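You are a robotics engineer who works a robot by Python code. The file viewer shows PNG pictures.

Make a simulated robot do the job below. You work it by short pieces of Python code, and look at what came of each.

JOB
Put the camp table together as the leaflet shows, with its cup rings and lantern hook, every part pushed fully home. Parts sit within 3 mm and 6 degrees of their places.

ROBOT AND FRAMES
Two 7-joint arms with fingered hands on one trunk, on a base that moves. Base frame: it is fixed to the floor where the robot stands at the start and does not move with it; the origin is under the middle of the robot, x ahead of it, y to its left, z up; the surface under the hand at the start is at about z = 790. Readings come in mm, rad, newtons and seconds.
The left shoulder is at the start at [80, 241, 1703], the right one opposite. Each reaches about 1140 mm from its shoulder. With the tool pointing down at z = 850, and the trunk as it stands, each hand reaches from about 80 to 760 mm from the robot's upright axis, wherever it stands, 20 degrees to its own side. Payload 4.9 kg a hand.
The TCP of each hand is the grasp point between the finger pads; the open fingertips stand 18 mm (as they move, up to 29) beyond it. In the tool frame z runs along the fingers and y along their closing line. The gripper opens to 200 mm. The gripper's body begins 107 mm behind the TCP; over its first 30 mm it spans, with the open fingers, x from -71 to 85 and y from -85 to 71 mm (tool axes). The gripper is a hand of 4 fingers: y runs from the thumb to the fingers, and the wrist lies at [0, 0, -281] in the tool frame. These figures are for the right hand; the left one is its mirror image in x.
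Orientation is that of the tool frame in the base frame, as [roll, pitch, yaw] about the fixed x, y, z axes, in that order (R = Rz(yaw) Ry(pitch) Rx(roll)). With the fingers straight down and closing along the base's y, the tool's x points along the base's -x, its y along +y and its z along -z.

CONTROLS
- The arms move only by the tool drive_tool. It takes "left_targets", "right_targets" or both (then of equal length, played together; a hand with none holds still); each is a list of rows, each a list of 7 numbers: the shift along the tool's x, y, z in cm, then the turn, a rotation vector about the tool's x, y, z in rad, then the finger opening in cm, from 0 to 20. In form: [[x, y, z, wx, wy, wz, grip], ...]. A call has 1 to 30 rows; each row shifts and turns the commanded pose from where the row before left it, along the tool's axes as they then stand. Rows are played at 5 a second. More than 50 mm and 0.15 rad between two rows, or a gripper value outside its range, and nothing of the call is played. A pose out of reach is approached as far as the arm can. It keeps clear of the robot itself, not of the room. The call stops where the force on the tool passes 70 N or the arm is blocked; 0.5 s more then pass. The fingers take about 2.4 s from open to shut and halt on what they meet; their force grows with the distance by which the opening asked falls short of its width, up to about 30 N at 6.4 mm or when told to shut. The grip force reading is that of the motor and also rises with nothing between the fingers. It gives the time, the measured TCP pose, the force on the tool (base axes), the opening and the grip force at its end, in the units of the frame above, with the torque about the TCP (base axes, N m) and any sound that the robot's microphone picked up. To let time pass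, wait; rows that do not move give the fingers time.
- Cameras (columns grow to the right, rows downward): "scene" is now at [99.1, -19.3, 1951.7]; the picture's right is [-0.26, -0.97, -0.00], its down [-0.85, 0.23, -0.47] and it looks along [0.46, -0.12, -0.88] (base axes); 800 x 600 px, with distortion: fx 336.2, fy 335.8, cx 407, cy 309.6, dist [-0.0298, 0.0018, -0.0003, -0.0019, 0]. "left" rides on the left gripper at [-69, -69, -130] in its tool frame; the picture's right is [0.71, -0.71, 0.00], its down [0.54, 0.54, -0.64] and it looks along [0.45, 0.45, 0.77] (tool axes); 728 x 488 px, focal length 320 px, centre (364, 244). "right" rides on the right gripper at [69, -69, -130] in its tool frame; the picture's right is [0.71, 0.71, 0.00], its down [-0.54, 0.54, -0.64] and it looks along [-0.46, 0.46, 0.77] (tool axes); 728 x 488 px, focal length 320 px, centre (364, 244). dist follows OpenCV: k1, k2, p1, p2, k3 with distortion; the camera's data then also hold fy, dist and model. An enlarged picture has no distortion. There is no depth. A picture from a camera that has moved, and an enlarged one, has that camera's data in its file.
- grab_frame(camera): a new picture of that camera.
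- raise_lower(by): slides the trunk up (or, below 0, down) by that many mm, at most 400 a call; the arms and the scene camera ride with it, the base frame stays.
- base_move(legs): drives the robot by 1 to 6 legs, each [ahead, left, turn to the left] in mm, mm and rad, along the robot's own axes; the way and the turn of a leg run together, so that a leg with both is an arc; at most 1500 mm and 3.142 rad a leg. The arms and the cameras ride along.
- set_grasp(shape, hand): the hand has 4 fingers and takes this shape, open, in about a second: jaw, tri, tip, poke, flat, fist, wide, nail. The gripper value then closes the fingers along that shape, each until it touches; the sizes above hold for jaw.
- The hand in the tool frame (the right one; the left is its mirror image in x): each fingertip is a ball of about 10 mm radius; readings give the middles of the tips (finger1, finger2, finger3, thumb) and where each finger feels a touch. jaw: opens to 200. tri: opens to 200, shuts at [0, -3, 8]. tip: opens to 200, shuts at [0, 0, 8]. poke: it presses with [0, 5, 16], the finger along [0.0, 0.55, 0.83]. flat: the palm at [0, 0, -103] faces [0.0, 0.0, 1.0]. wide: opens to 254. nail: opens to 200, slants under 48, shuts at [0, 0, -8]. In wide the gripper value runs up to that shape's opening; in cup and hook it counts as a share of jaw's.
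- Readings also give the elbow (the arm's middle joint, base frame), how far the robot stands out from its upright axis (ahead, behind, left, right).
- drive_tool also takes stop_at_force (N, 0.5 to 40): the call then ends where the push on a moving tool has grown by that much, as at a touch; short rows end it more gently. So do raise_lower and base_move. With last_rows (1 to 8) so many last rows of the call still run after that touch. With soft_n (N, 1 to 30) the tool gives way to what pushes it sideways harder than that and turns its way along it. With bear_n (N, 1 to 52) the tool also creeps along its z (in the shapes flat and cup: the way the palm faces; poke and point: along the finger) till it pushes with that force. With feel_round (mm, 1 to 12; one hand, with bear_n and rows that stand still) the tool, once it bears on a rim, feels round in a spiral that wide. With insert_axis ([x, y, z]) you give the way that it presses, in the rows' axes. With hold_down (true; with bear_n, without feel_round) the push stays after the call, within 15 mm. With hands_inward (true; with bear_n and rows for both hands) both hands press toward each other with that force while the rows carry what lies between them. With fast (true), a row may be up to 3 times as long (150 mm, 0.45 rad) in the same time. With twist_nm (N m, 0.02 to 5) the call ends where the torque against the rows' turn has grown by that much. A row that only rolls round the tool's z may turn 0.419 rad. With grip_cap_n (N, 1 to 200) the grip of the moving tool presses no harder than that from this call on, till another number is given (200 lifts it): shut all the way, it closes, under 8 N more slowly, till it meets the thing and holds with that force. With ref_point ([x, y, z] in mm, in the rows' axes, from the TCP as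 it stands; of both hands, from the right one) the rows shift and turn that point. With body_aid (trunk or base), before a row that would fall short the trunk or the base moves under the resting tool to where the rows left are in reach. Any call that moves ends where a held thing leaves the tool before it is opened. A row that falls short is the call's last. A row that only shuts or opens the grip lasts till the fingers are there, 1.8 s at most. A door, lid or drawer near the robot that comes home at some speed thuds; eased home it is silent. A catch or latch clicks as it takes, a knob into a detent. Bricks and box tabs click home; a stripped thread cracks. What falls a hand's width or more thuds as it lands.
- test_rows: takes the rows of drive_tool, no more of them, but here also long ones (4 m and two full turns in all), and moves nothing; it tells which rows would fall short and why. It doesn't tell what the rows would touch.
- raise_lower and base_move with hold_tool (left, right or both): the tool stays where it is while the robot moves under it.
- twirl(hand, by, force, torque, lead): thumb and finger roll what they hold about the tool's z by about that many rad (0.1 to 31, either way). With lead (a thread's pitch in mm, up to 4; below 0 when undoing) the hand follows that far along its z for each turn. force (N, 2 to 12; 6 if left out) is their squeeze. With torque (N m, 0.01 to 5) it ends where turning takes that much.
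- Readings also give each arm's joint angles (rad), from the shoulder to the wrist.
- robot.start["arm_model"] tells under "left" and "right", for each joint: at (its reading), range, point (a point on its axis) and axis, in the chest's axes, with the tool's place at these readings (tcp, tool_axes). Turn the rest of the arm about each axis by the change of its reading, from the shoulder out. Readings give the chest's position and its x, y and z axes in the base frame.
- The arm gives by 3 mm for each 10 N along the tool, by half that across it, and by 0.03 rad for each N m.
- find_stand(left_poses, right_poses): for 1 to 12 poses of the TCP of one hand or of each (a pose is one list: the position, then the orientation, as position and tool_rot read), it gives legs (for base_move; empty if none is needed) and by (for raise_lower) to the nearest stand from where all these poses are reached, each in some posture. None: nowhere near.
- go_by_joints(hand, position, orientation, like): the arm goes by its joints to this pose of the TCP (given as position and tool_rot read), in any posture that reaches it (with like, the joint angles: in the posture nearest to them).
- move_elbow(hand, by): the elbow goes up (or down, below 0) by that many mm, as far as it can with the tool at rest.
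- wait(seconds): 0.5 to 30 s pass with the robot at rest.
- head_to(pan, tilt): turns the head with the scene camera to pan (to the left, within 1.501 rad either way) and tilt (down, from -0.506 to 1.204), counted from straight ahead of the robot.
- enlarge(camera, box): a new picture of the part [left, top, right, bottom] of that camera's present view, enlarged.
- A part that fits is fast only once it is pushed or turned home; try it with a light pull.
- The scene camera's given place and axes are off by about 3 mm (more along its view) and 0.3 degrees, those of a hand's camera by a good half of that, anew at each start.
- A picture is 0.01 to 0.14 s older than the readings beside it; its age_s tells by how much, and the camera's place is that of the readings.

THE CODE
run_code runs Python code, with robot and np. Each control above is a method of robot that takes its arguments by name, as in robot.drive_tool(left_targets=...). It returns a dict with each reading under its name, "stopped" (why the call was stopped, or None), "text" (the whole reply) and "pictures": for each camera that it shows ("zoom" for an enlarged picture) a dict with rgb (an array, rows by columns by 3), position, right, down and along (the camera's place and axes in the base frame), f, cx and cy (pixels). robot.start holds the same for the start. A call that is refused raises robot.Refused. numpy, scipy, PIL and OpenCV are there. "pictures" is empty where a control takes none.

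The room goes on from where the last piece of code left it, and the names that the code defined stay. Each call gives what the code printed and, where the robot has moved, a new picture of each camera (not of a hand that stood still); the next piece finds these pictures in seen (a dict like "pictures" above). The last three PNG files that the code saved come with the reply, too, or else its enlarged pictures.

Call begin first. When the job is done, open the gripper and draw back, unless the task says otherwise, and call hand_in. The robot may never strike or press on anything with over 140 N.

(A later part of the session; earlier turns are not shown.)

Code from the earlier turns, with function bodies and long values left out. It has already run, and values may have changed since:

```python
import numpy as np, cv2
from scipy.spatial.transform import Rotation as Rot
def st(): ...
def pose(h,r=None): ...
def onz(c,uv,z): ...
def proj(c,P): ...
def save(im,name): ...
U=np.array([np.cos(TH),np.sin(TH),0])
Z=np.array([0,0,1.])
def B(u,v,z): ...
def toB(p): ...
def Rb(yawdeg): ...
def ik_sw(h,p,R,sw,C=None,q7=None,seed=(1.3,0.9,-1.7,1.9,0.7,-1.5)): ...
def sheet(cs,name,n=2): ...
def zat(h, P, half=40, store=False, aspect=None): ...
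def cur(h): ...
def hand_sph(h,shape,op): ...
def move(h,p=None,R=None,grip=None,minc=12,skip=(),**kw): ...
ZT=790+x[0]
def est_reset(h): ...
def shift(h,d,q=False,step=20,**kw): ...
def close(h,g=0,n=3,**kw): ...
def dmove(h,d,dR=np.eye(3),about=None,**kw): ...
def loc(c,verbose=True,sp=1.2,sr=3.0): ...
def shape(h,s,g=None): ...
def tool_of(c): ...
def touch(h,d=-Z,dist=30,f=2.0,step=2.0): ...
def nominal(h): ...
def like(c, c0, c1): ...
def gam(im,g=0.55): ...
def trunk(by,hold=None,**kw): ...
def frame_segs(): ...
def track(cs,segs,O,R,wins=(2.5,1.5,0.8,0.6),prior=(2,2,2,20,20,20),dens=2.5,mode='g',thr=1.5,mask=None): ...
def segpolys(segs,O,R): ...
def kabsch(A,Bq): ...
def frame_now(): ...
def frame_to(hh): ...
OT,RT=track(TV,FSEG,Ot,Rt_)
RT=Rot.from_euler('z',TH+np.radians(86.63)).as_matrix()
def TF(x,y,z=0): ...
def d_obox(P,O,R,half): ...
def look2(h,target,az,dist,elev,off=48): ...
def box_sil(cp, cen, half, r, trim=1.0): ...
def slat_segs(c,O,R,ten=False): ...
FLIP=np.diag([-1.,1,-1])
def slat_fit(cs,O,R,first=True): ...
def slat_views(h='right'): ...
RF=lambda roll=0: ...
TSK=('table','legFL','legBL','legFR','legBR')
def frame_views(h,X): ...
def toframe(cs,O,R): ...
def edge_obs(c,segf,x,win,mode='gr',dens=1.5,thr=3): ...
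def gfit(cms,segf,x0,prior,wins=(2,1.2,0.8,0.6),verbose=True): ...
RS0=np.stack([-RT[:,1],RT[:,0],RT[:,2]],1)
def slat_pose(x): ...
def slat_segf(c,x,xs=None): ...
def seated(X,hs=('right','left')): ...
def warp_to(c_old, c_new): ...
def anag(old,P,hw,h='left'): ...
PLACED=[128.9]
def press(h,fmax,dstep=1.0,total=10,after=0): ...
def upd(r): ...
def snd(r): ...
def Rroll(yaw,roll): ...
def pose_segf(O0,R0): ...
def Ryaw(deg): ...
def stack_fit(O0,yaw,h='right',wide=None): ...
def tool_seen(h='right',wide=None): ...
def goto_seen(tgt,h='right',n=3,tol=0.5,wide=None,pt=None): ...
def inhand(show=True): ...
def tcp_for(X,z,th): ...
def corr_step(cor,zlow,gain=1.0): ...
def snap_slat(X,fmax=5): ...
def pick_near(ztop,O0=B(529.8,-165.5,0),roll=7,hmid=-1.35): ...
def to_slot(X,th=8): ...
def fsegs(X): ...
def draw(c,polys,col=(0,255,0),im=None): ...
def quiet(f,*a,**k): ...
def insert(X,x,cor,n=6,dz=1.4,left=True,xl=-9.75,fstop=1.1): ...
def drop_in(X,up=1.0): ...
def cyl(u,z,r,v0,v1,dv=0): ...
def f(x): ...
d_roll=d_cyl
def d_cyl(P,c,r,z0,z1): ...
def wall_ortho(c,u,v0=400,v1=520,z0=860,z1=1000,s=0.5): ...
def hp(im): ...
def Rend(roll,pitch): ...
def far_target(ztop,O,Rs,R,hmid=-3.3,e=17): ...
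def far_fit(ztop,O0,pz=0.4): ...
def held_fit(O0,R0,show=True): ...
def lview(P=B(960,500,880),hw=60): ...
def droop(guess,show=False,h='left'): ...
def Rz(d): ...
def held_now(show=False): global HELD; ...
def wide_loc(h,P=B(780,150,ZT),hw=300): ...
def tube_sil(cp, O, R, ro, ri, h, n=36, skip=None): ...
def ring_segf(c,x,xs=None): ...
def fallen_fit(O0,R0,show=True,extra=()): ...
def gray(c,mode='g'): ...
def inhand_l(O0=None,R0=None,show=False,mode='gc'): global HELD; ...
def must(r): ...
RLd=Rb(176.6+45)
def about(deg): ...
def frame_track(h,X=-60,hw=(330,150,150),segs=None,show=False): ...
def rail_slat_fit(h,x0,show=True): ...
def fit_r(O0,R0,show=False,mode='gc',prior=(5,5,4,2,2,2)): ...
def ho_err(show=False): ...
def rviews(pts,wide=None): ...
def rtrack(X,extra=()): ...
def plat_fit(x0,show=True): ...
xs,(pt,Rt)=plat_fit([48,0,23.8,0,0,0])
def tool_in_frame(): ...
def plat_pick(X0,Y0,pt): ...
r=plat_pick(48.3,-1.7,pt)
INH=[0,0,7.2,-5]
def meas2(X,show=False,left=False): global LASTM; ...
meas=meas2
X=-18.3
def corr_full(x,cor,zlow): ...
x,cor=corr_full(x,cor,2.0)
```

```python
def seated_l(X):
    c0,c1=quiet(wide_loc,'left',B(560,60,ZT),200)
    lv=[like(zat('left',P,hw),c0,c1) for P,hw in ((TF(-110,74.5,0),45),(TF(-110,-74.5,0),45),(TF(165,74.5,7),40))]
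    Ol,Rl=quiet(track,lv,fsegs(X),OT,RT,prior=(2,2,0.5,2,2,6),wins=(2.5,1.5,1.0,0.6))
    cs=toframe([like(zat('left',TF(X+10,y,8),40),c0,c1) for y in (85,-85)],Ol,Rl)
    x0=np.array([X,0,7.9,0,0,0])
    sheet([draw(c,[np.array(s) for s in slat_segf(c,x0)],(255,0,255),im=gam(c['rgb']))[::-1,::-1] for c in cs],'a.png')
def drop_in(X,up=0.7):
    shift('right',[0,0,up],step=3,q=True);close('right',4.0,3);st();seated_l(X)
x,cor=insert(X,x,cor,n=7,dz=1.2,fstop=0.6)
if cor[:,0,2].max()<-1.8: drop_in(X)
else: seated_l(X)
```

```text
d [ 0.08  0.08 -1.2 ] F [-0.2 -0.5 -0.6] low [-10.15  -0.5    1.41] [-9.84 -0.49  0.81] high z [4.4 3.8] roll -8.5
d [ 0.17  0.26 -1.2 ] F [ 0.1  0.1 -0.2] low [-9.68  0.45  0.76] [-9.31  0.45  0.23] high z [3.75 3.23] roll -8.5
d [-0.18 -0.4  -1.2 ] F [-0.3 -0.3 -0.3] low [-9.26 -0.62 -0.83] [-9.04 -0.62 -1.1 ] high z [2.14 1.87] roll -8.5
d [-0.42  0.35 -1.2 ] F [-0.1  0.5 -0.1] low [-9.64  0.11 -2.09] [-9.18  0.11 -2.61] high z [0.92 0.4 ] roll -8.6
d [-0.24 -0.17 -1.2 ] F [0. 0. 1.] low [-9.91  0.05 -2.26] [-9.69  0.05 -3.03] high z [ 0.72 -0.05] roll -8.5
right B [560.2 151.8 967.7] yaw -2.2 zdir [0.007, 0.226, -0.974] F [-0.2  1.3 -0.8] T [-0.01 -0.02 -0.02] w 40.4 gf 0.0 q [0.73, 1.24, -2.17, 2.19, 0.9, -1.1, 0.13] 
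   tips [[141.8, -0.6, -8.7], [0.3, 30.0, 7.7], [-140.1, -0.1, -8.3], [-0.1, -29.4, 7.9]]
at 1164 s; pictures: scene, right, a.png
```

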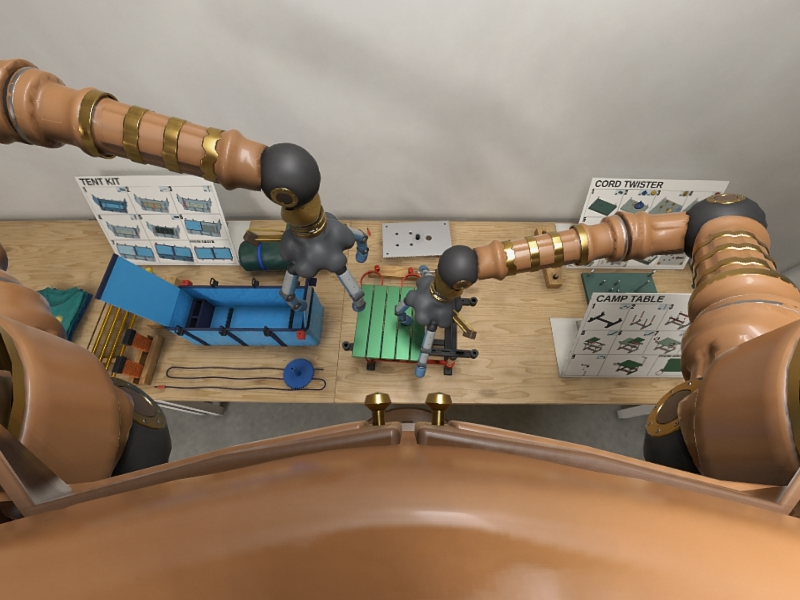

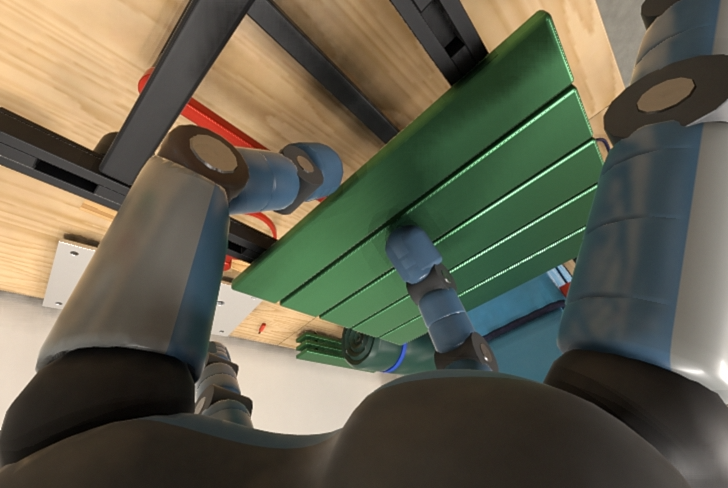

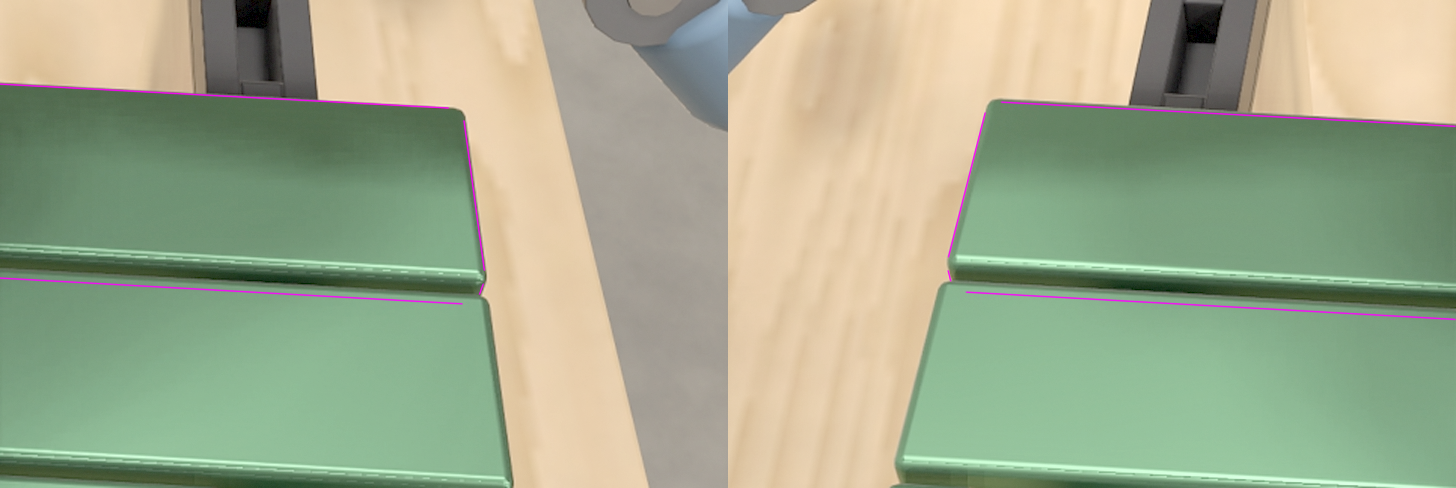

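```python
if snap_slat(X): PLACED.append(X)
print(PLACED)
shift('right',[0,0,40],step=20,q=True)
must(move('right',B(640,-90,1100),Rb(-3),grip=4.5,skip=TSK))
def hs2(op):
    s=hand_sph('left','jaw',op).copy();s[np.isclose(s[:,3],14),3]=12;return s
for zt in (838.7,823,807.3):
  for off,op in ((3,68),(7,80),(10,90)):
    R=Rb(314.2);p=B(959.5+off,520,zt-3.7+8);s=hs2(op);P=p+s[:,:3]@R.T
    print(zt,off,op,'roll %.1f'%((d_roll(P)+2-s[:,3]).min()),'wall %.1f'%((1045-P@U-s[:,3]).min()),'tip gap %.1f'%((op/2+10)*0.707-off-17-10))
for dz in (0,-80,-130):
    q,e,el=ik_sw('left',B(969,510,812)-Z*dz,Rb(314.2),0.9,q7=1.5,seed=(0.6,1.1,-1.6,1.0,1.1,-1.3));print(dz,q.round(2),round(e,1),toB(el+Z*dz).round(0))
```

```text
right B [559.7 155.9 989.1] yaw -3.3 zdir [0.007, 0.0, -1.0] F [-0.6  0.  -0.4] T [-0.01 -0.    0.03] w 16.2 gf 0.1 q [0.54, 1.28, -2.08, 2.17, 1.02, -1.34, 0.27] 
   ## sound 1170.1 heard: snap
right B [561.3 153.8 974.6] yaw -3.2 zdir [0.008, -0.001, -1.0] F [0.5 0.1 2.7] T [ 0.01  0.03 -0.02] w 3.8 gf 0.0 q [0.54, 1.26, -2.1, 2.14, 1.0, -1.33, 0.26] STOP:stopped in row 12 (right hand): the force on the tool changed by as much as was asked; the commanded pose now lies on the row's line, as far along as the tool got
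at [-19.22  -0.18  27.44]
sounds [(1170.1, 'heard: snap')]
[128.9, 92.1, 55.3, 18.5, -18.3]
right B [ 637.4  -89.7 1100.2] yaw -3.1 zdir [-0.002, -0.0, -1.0] F [-0.1  0.6  0.4] T [0.01 0.01 0.01] w 46.3 gf 0.1 q [1.09, 1.59, -1.99, 2.26, 1.31, -1.24, -0.3] 
838.7 3 68 roll 5.6 wall 15.0 tip gap 1.1
838.7 7 80 roll 6.8 wall 9.6 tip gap 1.4
838.7 10 90 roll 7.4 wall 5.3 tip gap 1.9
823 3 68 roll 0.0 wall 15.0 tip gap 1.1
823 7 80 roll 1.9 wall 9.6 tip gap 1.4
823 10 90 roll 2.9 wall 5.3 tip gap 1.9
807.3 3 68 roll -5.6 wall 15.0 tip gap 1.1
807.3 7 80 roll -3.3 wall 9.6 tip gap 1.4
807.3 10 90 roll -1.6 wall 5.3 tip gap 1.9
0 [ 0.21  1.01 -1.33  0.19  1.22 -1.04  0.77] 11.6 [ 600.  468. 1308.]
-80 [ 0.41  0.95 -1.06  0.65  0.81 -1.35  0.93] 0.0 [ 573.  543. 1212.]
-130 [ 0.49  0.96 -1.09  0.83  0.82 -1.46  0.99] 0.0 [ 565.  570. 1166.]
at 1174 s; pictures: scene, right
```

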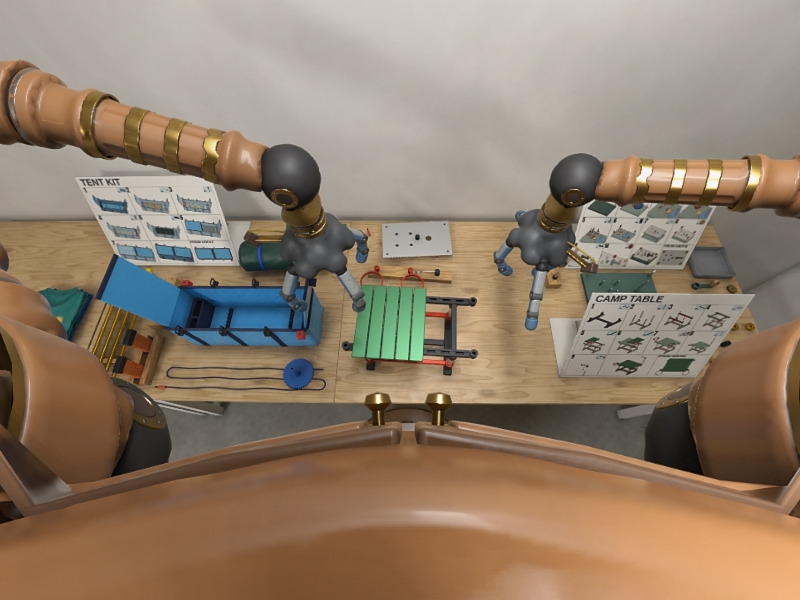

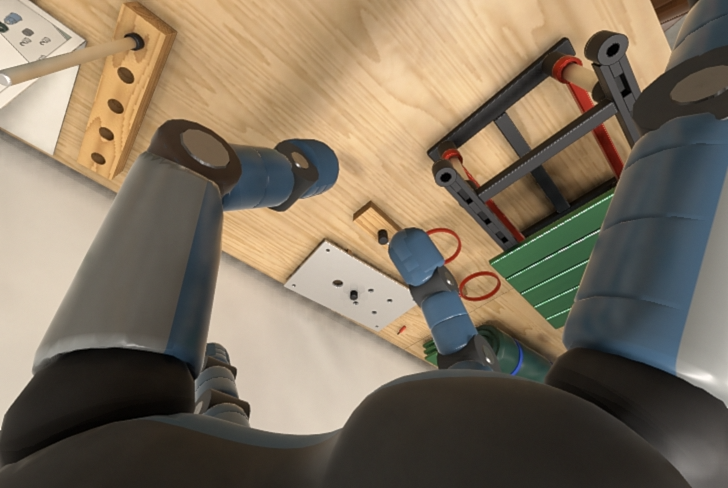

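```python
est_reset('left')
must(move('left',B(720,320,1160),Rb(200),grip=7.4,step=30,q=True))
must(move('left',B(850,350,1080),Rb(290),step=30,q=True))
trunk(-80,'both');est_reset('left');est_reset('right')
RJ=Rb(314.2)
must(move('left',B(940,490,990),RJ,step=25,q=True))
must(move('left',B(964,530,900),RJ,step=15,minc=8));r=st();print(toB(r['left_elbow']))
def far_fit2(ztop,O0,yaw=89.2,pz=0.3,show=True):
    O0=np.r_[O0[:2],ztop];R0=Ryaw(yaw)
    cs=[zat('left',O0+R0@[x,0,0],hw) for x,hw in ((-80,130),(0,110),(80,70))]
    pf,segf=pose_segf(O0,R0)
    x=gfit([(c,'gr') for c in cs],segf,np.zeros(6),(4,4,pz,0.3,0.3,2),wins=(4,3,2,1.2,0.8,0.6));O,R=pf(x)
    print('slat',toB(O),'yaw',yaw+x[5],x)
    if show: sheet([draw(c,[np.array(s) for s in segf(c,x)],(255,0,255)) for c in cs]+[cur('left')],'s.png')
    return O,R,tool_of(cs[0])
O,Rs,(pt,Rt)=far_fit2(839.5,B(959.5,503.5,0))
```

```text
trunk [184.1, 137.8, 1453.8] None
left B [ 851.2  349.6 1079.2] yaw -69.9 zdir [-0.001, -0.002, -1.0] F [0.  0.3 0.5] T [-0.   -0.02  0.  ] w 73.3 gf 0.0 q [0.65, 1.63, -1.83, 1.67, 1.6, -1.31, 1.35] 
right B [ 639.4  -88.4 1099.7] yaw -3.2 zdir [-0.004, -0.0, -1.0] F [0.2 0.7 0.7] T [-0.02 -0.04  0.02] w 46.3 gf 0.0 q [1.12, 1.7, -1.84, 2.31, 1.49, -1.29, -0.32] 
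left B [963.1 529.8 901.7] yaw -46.1 zdir [-0.001, -0.001, -1.0] F [ 0.9 -0.5  0.6] T [-0.01  0.02  0.04] w 73.4 gf 0.1 q [0.61, 1.36, -1.91, 0.98, 1.57, -1.17, 1.17] 
[ 589.98  641.46 1344.2 ]
gfit [(120, 0.04), (119, 0.04), (100, 0.04)]
slat [960.79 503.57 839.89] yaw 89.28928512400748 [ 0.09 -1.28  0.39 -0.   -0.11  0.09]
at 1187 s; pictures: scene, left, s.png
```

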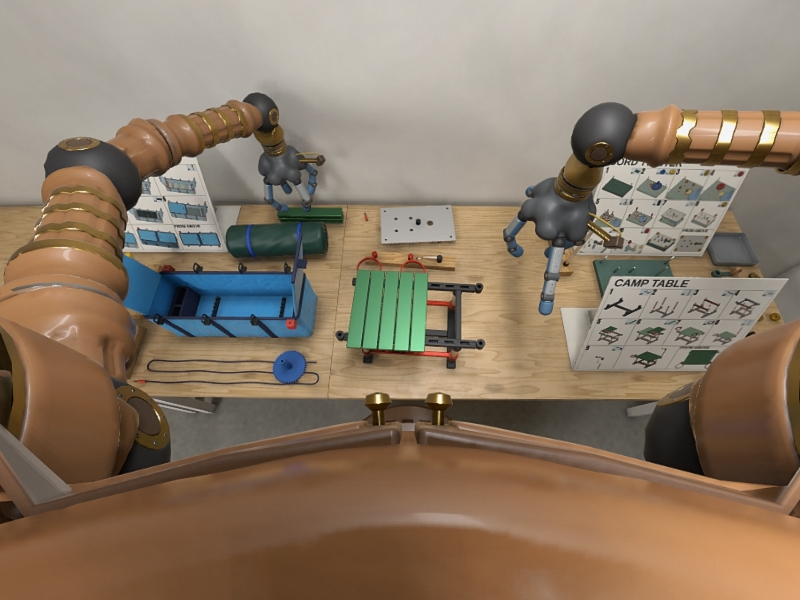

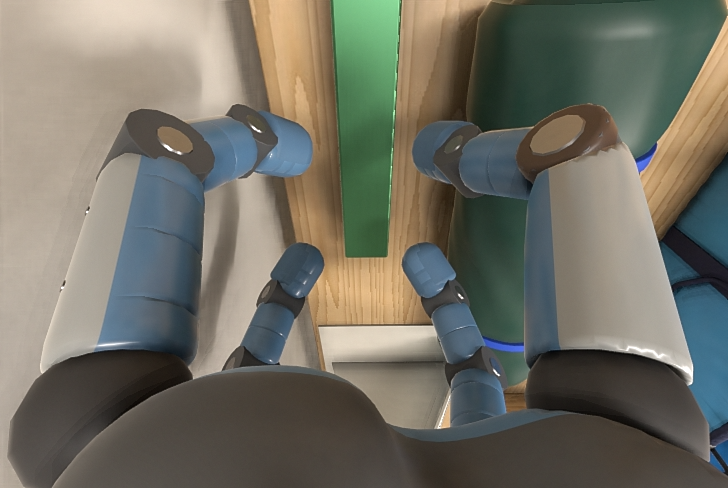

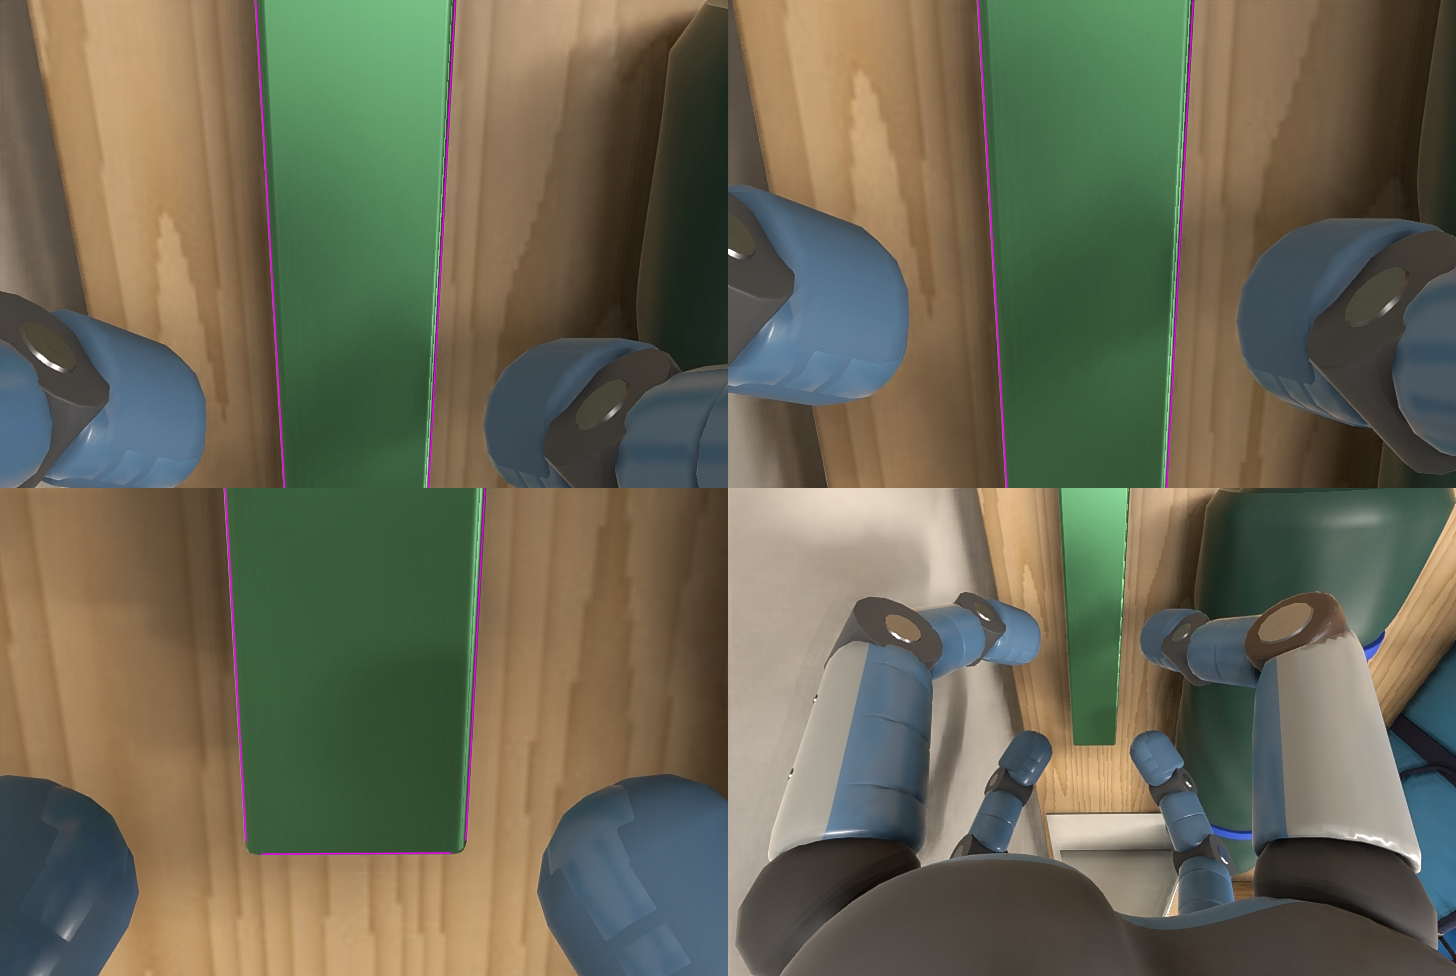

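```python
c=cur('left')
for uv in ((474,60),(467,100),(455,200),(450,255)):
    P=onz(c,uv,852);print(toB(P).round(1),'model gap',(d_roll(P[None])+2).round(1))
def jaw_target(O,Rs,R,s=42,off=3.5,hmid=-4.6):
    return O+Rs@[s,0,0]+U*off+Z*hmid-R@[0,0,8]
tg=jaw_target(O,Rs,RJ);print(toB(tg))
roll0=zat('scene',B(850,590,880),70)
r=shift('left',tg+Z*25-pt,step=6,stop_at_force=1.5);st()
O,Rs,(pt,Rt)=far_fit2(839.5,O,show=False);tg=jaw_target(O,Rs,RJ)
r=shift('left',tg+Z*10-pt,step=4,stop_at_force=1.5);r=st();print(r.get('left_touch'))
O,Rs,(pt,Rt)=far_fit2(839.5,O,show=False);tg=jaw_target(O,Rs,RJ);print(toB(tg-pt))
c=cur('left');z=zat('left',B(910,545,850),130)
s=hs2(74);P=pt+s[:,:3]@Rt.T
im=z['rgb'].copy()
for q,rr in zip(P,s[:,3]):
    d=(q-z['p'])@z['R'][:,2]
    if d>40: uv=proj(z,q)[0];cv2.circle(im,(int(uv[0]),int(uv[1])),int(rr*z['f']/d),(255,255,0),1)
sheet([im,z],'a.png')
```

```text
[907.3 466.2 852. ] model gap [5.4]
[907.2 484.9 852. ] model gap [6.4]
[903.5 546.7 852. ] model gap [6.1]
[899.3 595.  852. ] model gap [4.8]
[964.81 545.57 843.38]
left B [964.4 546.2 870.1] yaw -46.1 zdir [-0.002, -0.002, -1.0] F [ 0.2  0.1 -0.2] T [-0.01 -0.    0.03] w 73.4 gf 0.1 q [0.59, 1.3, -1.9, 0.89, 1.56, -1.15, 1.1] 
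gfit [(100, 0.04), (95, 0.04), (95, 0.04)]
slat [961.59 504.27 839.83] yaw 89.34000037450264 [ 0.7  -0.8   0.33 -0.01 -0.16  0.14]
left B [964.  546.6 853.3] yaw -46.1 zdir [-0.002, -0.002, -1.0] F [-0.6 -1.5 -0.3] T [ 0.02 -0.03  0.  ] w 73.4 gf 0.1 q [0.57, 1.28, -1.89, 0.84, 1.56, -1.14, 1.08] 
None
gfit [(90, 0.04), (89, 0.04), (92, 0.04)]
slat [961.22 504.47 839.4 ] yaw 89.37107307959985 [ 0.2   0.38 -0.1   0.   -0.03  0.17]
[ 0.01 -0.77 -9.31]
at 1191 s; pictures: scene, left, a.png
```

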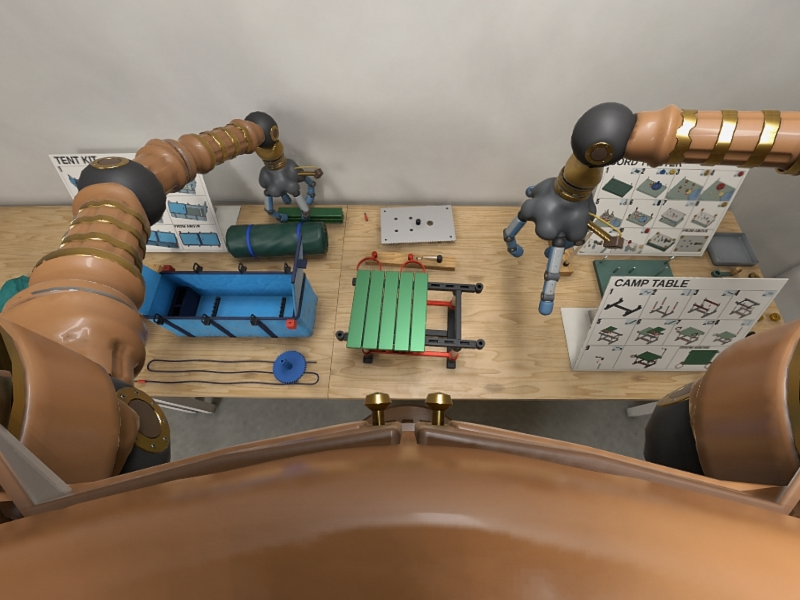

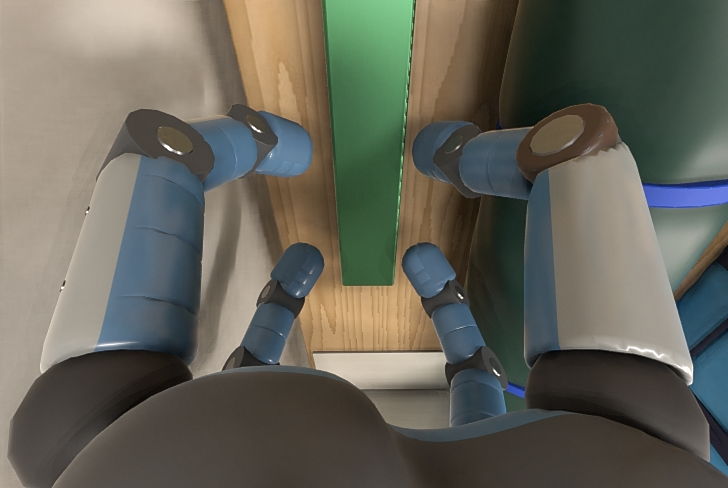

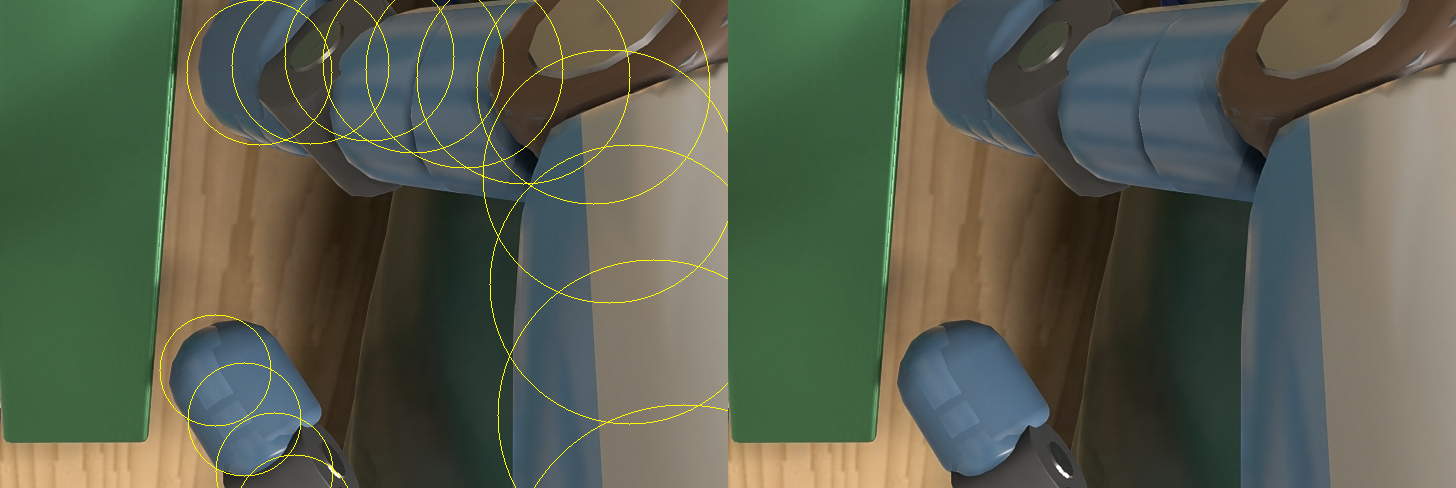

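```python
r=shift('left',tg-pt,step=3,stop_at_force=1.2);r=st();print(r.get('left_touch'))
O,Rs,(pt,Rt)=far_fit2(839.5,O,show=False);tg=jaw_target(O,Rs,RJ);print(toB(tg-pt))
save(zat('scene',B(900,560,860),50)['rgb'],'b.png')
r=close('left',3.6,3,grip_cap_n=12);print(r.get('left_touch'))
must(shift('left',[0,0,12],step=4));r=st();print(r.get('left_touch'))
HELD=(Rt.T@(O+U*2.5-pt),Rt.T@Rs)
Oh,Rh=inhand_l(show=True,mode='gr')
save(anag(roll0,B(850,590,880),72,'scene')[::-1,::-1],'a.png')
```

```text
left B [965.4 545.8 843.6] yaw -46.2 zdir [-0.003, -0.003, -1.0] F [ 0.6 -0.3 -0.7] T [-0.01  0.02 -0.01] w 73.4 gf 0.1 q [0.56, 1.27, -1.92, 0.82, 1.58, -1.11, 1.07] 
None
gfit [(85, 0.04), (89, 0.07), (91, 0.04)]
slat [961.4  503.26 840.07] yaw 89.25779577764095 [-1.2  -0.2   0.57  0.02 -0.17  0.06]
[-0.08  0.43 -0.44]
left B [965.3 546.  843.7] yaw -46.1 zdir [-0.003, -0.003, -1.0] F [ 0.  -0.1  0.4] T [ 0.    0.   -0.01] w 53.8 gf 11.8 q [0.56, 1.27, -1.92, 0.82, 1.58, -1.11, 1.07] 
   tips [[-34.7, 0.9, 7.3], [-1.7, 34.2, 6.8], [33.0, -1.8, 6.5], [-0.2, -34.1, 7.4]]
[[-29.0, -4.6, 6.8], [4.2, 28.3, 5.5], [28.5, 3.5, 6.2], [-5.8, -28.3, 7.2]]
left B [965.  545.6 856. ] yaw -46.1 zdir [-0.002, -0.002, -1.0] F [ 1.4  0.4 -0.3] T [ 0.02  0.03 -0.04] w 53.5 gf 12.3 q [0.57, 1.29, -1.92, 0.85, 1.58, -1.13, 1.08] 
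[[-28.7, -3.8, 7.1], [2.7, 27.8, 6.5], [28.7, 4.3, 7.1], [-5.6, -29.3, 8.3]]
gfit [(68, 0.04), (74, 0.04), (75, 0.06)]
in tool [-30.63 -30.98   2.53] [ -0.53  -0.94 -44.72] world [964.23 501.79 854.13]
Traceback (most recent call last):
  File "code193", line 9, in <module>
    save(anag(roll0,B(850,590,880),72,'scene')[::-1,::-1],'a.png')
         ~~~~^^^^^^^^^^^^^^^^^^^^^^^^^^^^^^^^^
  File "code135", line 12, in anag
    return np.stack([a,b,b],2).astype(np.uint8)[::-1,::-1]
           ~~~~~~~~^^^^^^^^^^^
ValueError: all input arrays must have the same shape
at 1196 s; pictures: scene, left, b.png, s.png
```

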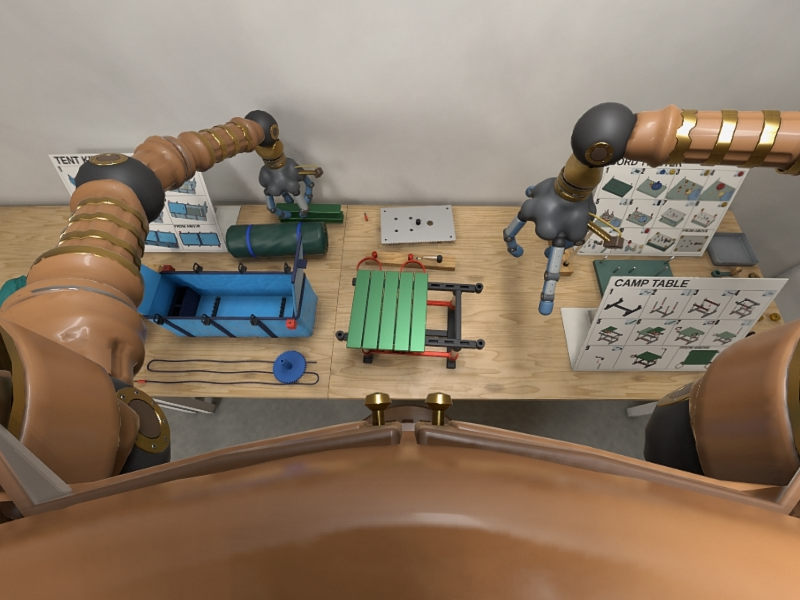

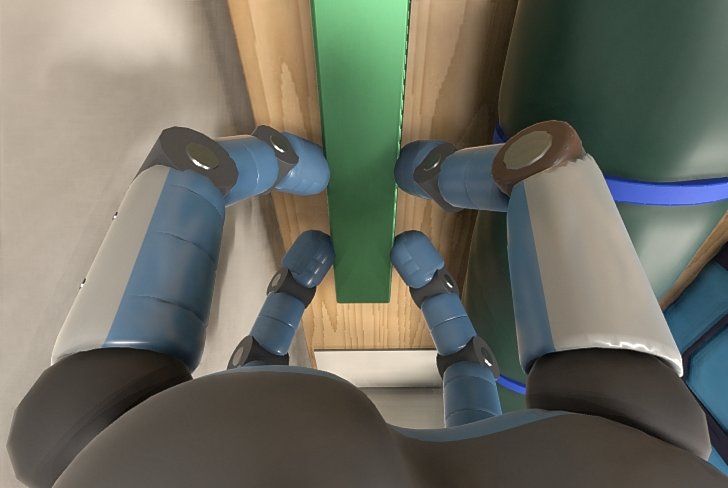

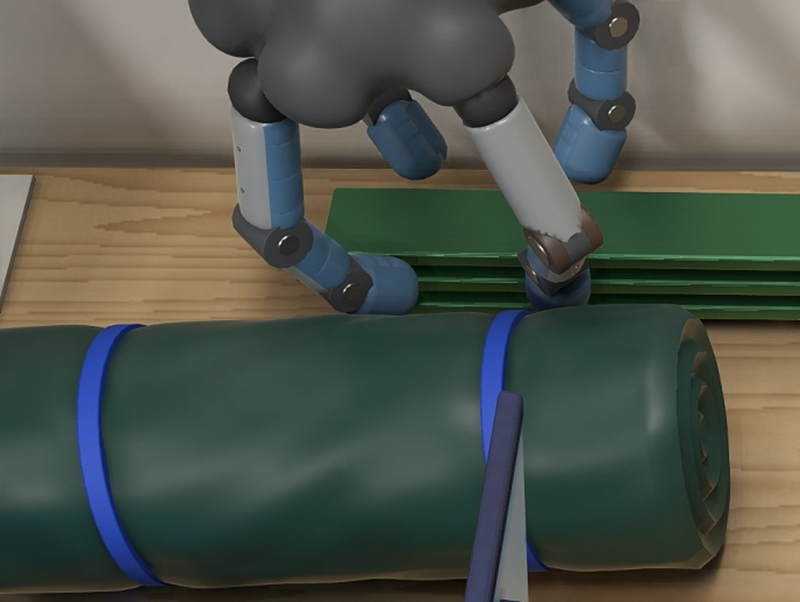

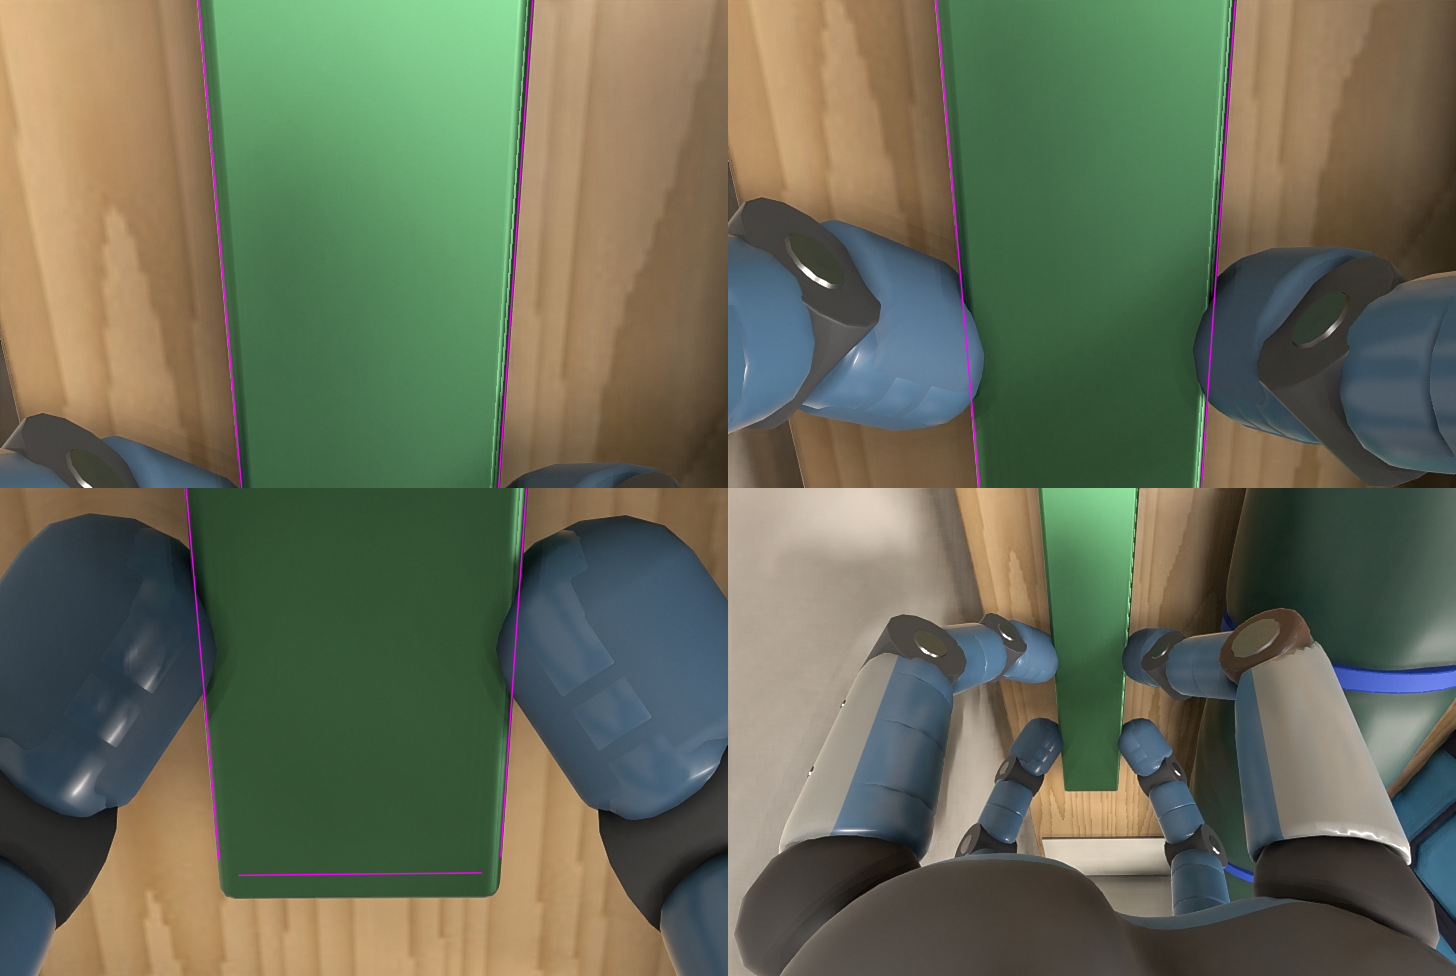

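```python
import inspect
print(toB(pose('left')[0]))
```

```text
[964.94 545.33 855.8 ]
at 1196 s; pictures: none, as the robot has not moved
```

```python
r=must(shift('left',[0,0,60],step=10)); print(r.get('left_touch'),r['left_gripper_width'])
r=must(shift('left',[0,0,110],step=20)); print(r.get('left_touch'),r['left_gripper_width'])
print(toB(pose('left')[0]))
```

```text
left B [964.7 547.1 916.5] yaw -46.1 zdir [-0.002, -0.002, -1.0] F [-0.2  0.5 -0.7] T [ 0.02 -0.01  0.02] w 54.8 gf 12.3 q [0.63, 1.38, -1.91, 0.99, 1.59, -1.18, 1.15] 
[[-31.0, -4.9, 7.0], [5.0, 28.3, 7.0], [28.4, 3.5, 7.1], [-4.3, -30.3, 7.0]] 54.8
left B [ 965.   545.1 1027.8] yaw -46.1 zdir [-0.002, -0.002, -1.0] F [ 0.5  0.8 -0.2] T [-0.01  0.02 -0.02] w 54.6 gf 12.0 q [0.69, 1.53, -1.86, 1.15, 1.66, -1.29, 1.21] 
[[-28.8, -5.3, 7.0], [4.5, 27.9, 6.6], [28.6, 4.0, 6.9], [-4.6, -30.4, 6.8]] 54.6
[ 964.99  545.13 1027.8 ]
at 1200 s; pictures: scene, left
```

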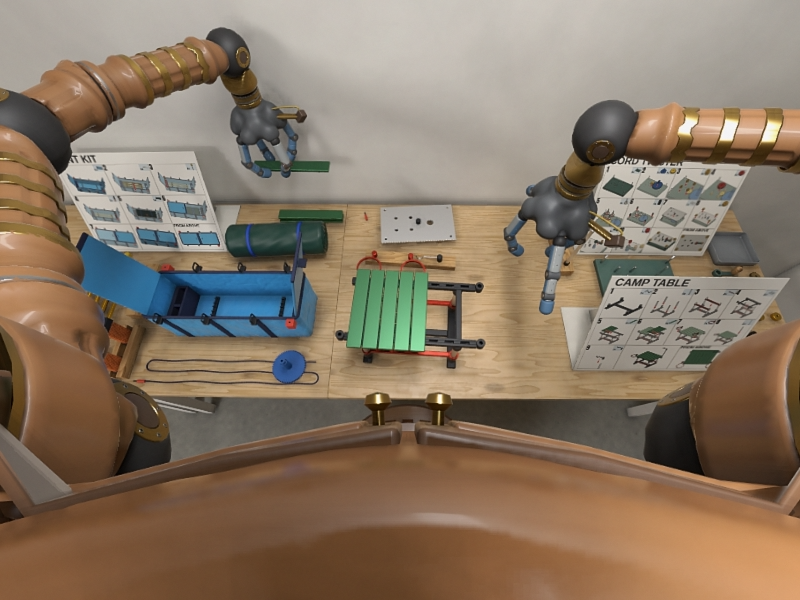

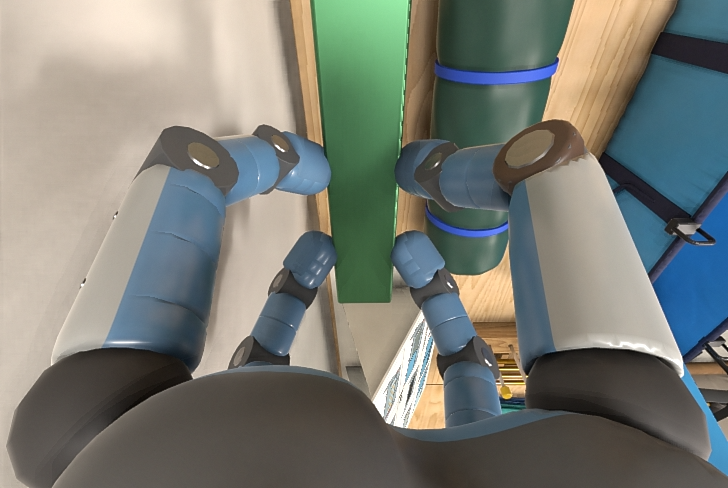

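```python
r=must(move('left',B(900,380,1080),step=25)); print(r.get('left_touch'))
trunk(78,'both'); est_reset('left'); est_reset('right'); r=st(); print(r['chest'] if 'chest' in r else [k for k in r.keys()])
print(toB(pose('left')[0]),toB(pose('right')[0]))
print(HELD)
```

```text
Traceback (most recent call last):
  File "code197", line 1, in <module>
    r=must(move('left',B(900,380,1080),step=25)); print(r.get('left_touch'))
           ~~~~^^^^^^^^^^^^^^^^^^^^^^^^^^^^^^^^
  File "code34", line 21, in move
    if bad: raise RuntimeError('too close: '+str(bad))
            ^^^^^^^^^^^^^^^^^^^^^^^^^^^^^^^^^^^^^^^^^^
RuntimeError: too close: {'wall': 11.8}
at 1200 s; pictures: none, as the robot has not moved
```

```python
r=must(move('left',B(900,380,1080),step=25,minc=10)); print(r.get('left_touch'))
trunk(78,'both'); est_reset('left'); est_reset('right'); r=st(); print([ (k,r[k]) for k in r.keys() if 'chest' in k])
print(toB(pose('left')[0]),toB(pose('right')[0]))
print(HELD)
```

```text
left B [ 899.1  380.3 1078.4] yaw -46.1 zdir [-0.002, -0.002, -1.0] F [ 0.3 -0.  -0.3] T [0.   0.   0.02] w 54.6 gf 11.8 q [0.63, 1.59, -1.82, 1.5, 1.61, -1.32, 1.62] 
[[-28.7, -4.7, 6.8], [3.9, 28.1, 7.3], [29.4, 3.4, 6.6], [-4.7, -29.7, 6.7]]
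trunk [184.9, 137.1, 1540.6] None
left B [ 899.4  380.3 1078. ] yaw -45.9 zdir [0.001, -0.0, -1.0] F [-0.3  0.2 -0.6] T [ 0.   -0.01  0.01] w 54.6 gf 11.9 q [0.6, 1.5, -1.89, 1.44, 1.53, -1.24, 1.62] 
right B [ 639.2  -88.7 1099.2] yaw -3.2 zdir [-0.005, 0.001, -1.0] F [-0.3 -0.1 -0.2] T [ 0.01 -0.01  0.02] w 46.3 gf 0.1 q [1.09, 1.58, -1.99, 2.25, 1.3, -1.24, -0.3] 
[('chest position', [184.8, 137.1, 1540.6]), ('chest axes', [[0.9677, -0.2522, -0.0048], [0.2522, 0.9677, 0.0006], [0.0045, -0.0018, 1.0]])]
[ 899.35  380.54 1078.3 ] [ 638.85  -87.64 1100.1 ]
(array([-30.63, -30.98,   2.53]), array([[ 0.71,  0.7 , -0.01],
       [ 0.7 , -0.71, -0.02],
       [-0.02,  0.01, -1.  ]]))
at 1205 s; pictures: scene, left
```

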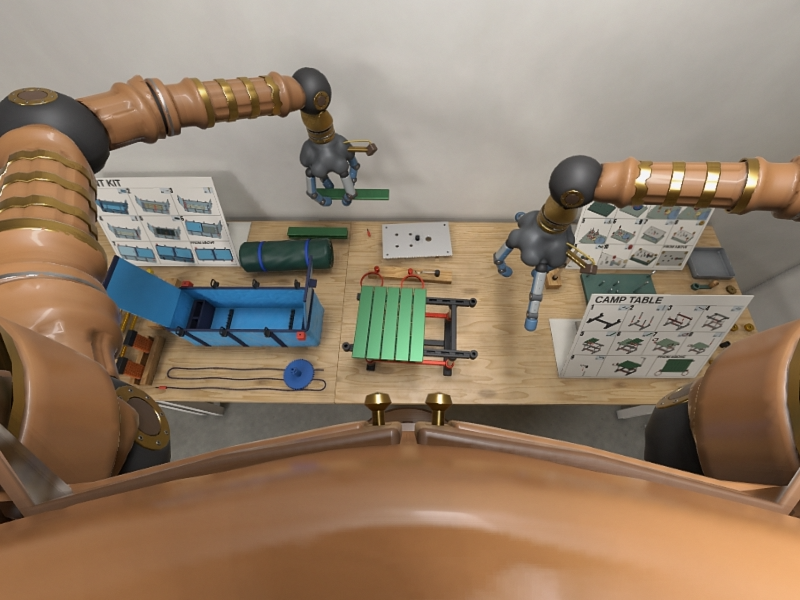

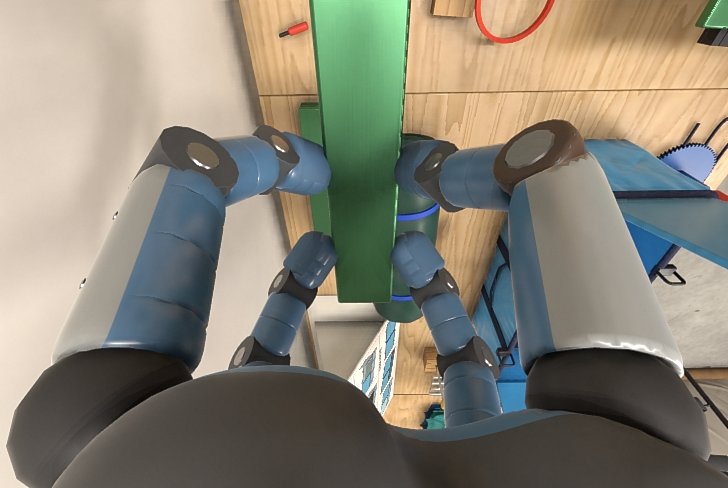

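```python
r=must(move('left',B(760,250,1080),Rb(270),step=25,astep=0.08)); print(r.get('left_touch'))
r=must(move('left',TF(48,-42,75),RLd,step=20,astep=0.08,skip=TSK)); print(r.get('left_touch'))
p,R=pose('left'); print(RT.T@(p+R@HELD[0]-OT), RT.T@R@HELD[1])
```

```text
left B [ 761.2  249.2 1081.7] yaw -89.8 zdir [-0.006, -0.002, -1.0] F [ 0.  -0.9 -0.3] T [0.   0.   0.01] w 54.8 gf 12.1 q [0.52, 1.53, -1.94, 1.82, 1.44, -1.22, 1.32] 
[[-29.6, -5.7, 7.1], [4.3, 29.2, 7.1], [29.5, 3.6, 7.4], [-4.8, -29.6, 7.5]]
left B [ 606.9  217.9 1023.9] yaw -138.6 zdir [0.005, 0.005, -1.0] F [-0.2  0.3 -0.6] T [-0.02  0.    0.02] w 54.8 gf 11.9 q [0.45, 1.49, -2.13, 2.11, 1.18, -1.15, 0.91] 
[[-28.6, -5.7, 6.9], [4.1, 28.8, 6.9], [28.5, 4.1, 6.8], [-5.1, -28.9, 7.0]]
[47.9   1.65 74.02] [[-0.    1.    0.  ]
 [-1.    0.    0.02]
 [ 0.02 -0.    1.  ]]
at 1210 s; pictures: scene, left
```

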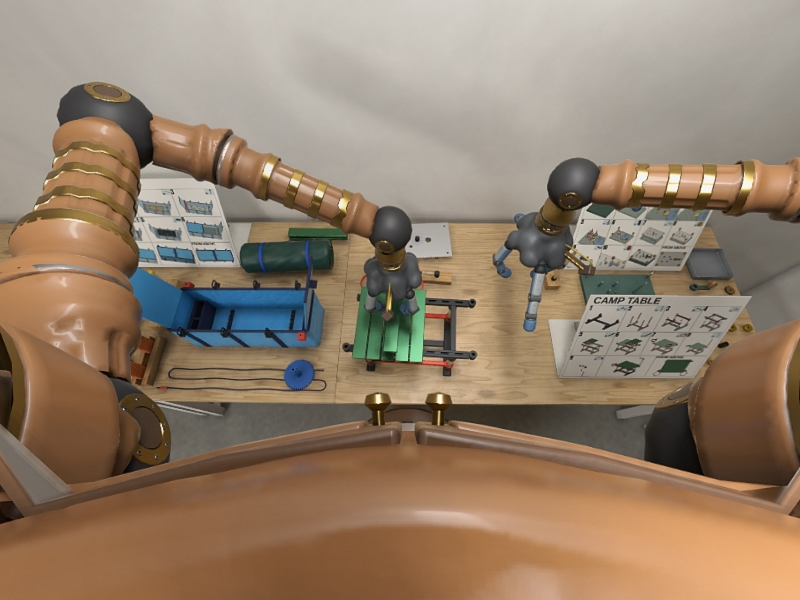

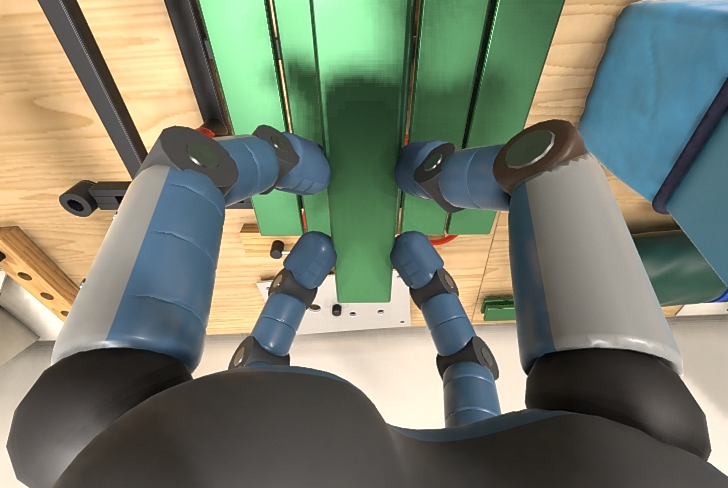

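```python
r=must(shift('left',[0,0,-38],step=10)); st()
r=touch('left',dist=16,f=1.0,step=1.5); print('at',RT.T@(pose('left')[0]-OT),r['stopped'],r.get('left_touch'))
```

```text
left B [606.  218.  985.9] yaw -138.4 zdir [0.002, 0.005, -1.0] F [-0.1 -0.1 -0.8] T [ 0.   -0.01 -0.01] w 54.8 gf 12.3 q [0.44, 1.45, -2.17, 2.06, 1.14, -1.12, 0.91] 
left B [606.6 218.1 975. ] yaw -138.4 zdir [0.003, 0.005, -1.0] F [-0.1  0.1  0.1] T [0.01 0.05 0.01] w 54.8 gf 11.7 q [0.44, 1.43, -2.18, 2.04, 1.13, -1.12, 0.9] STOP:stopped in row 9 (left hand): the force on the tool changed by as much as was asked; the commanded pose now lies on the row's line, as far along as the tool got
at [ 47.65 -41.62  27.84] stopped in row 9 (left hand): the force on the tool changed by as much as was asked; the commanded pose now lies on the row's line, as far along as the tool got [[-28.6, -5.3, 6.3], [3.8, 29.0, 6.8], [28.9, 3.5, 6.4], [-4.6, -28.3, 6.6]]
at 1214 s; pictures: scene, left
```

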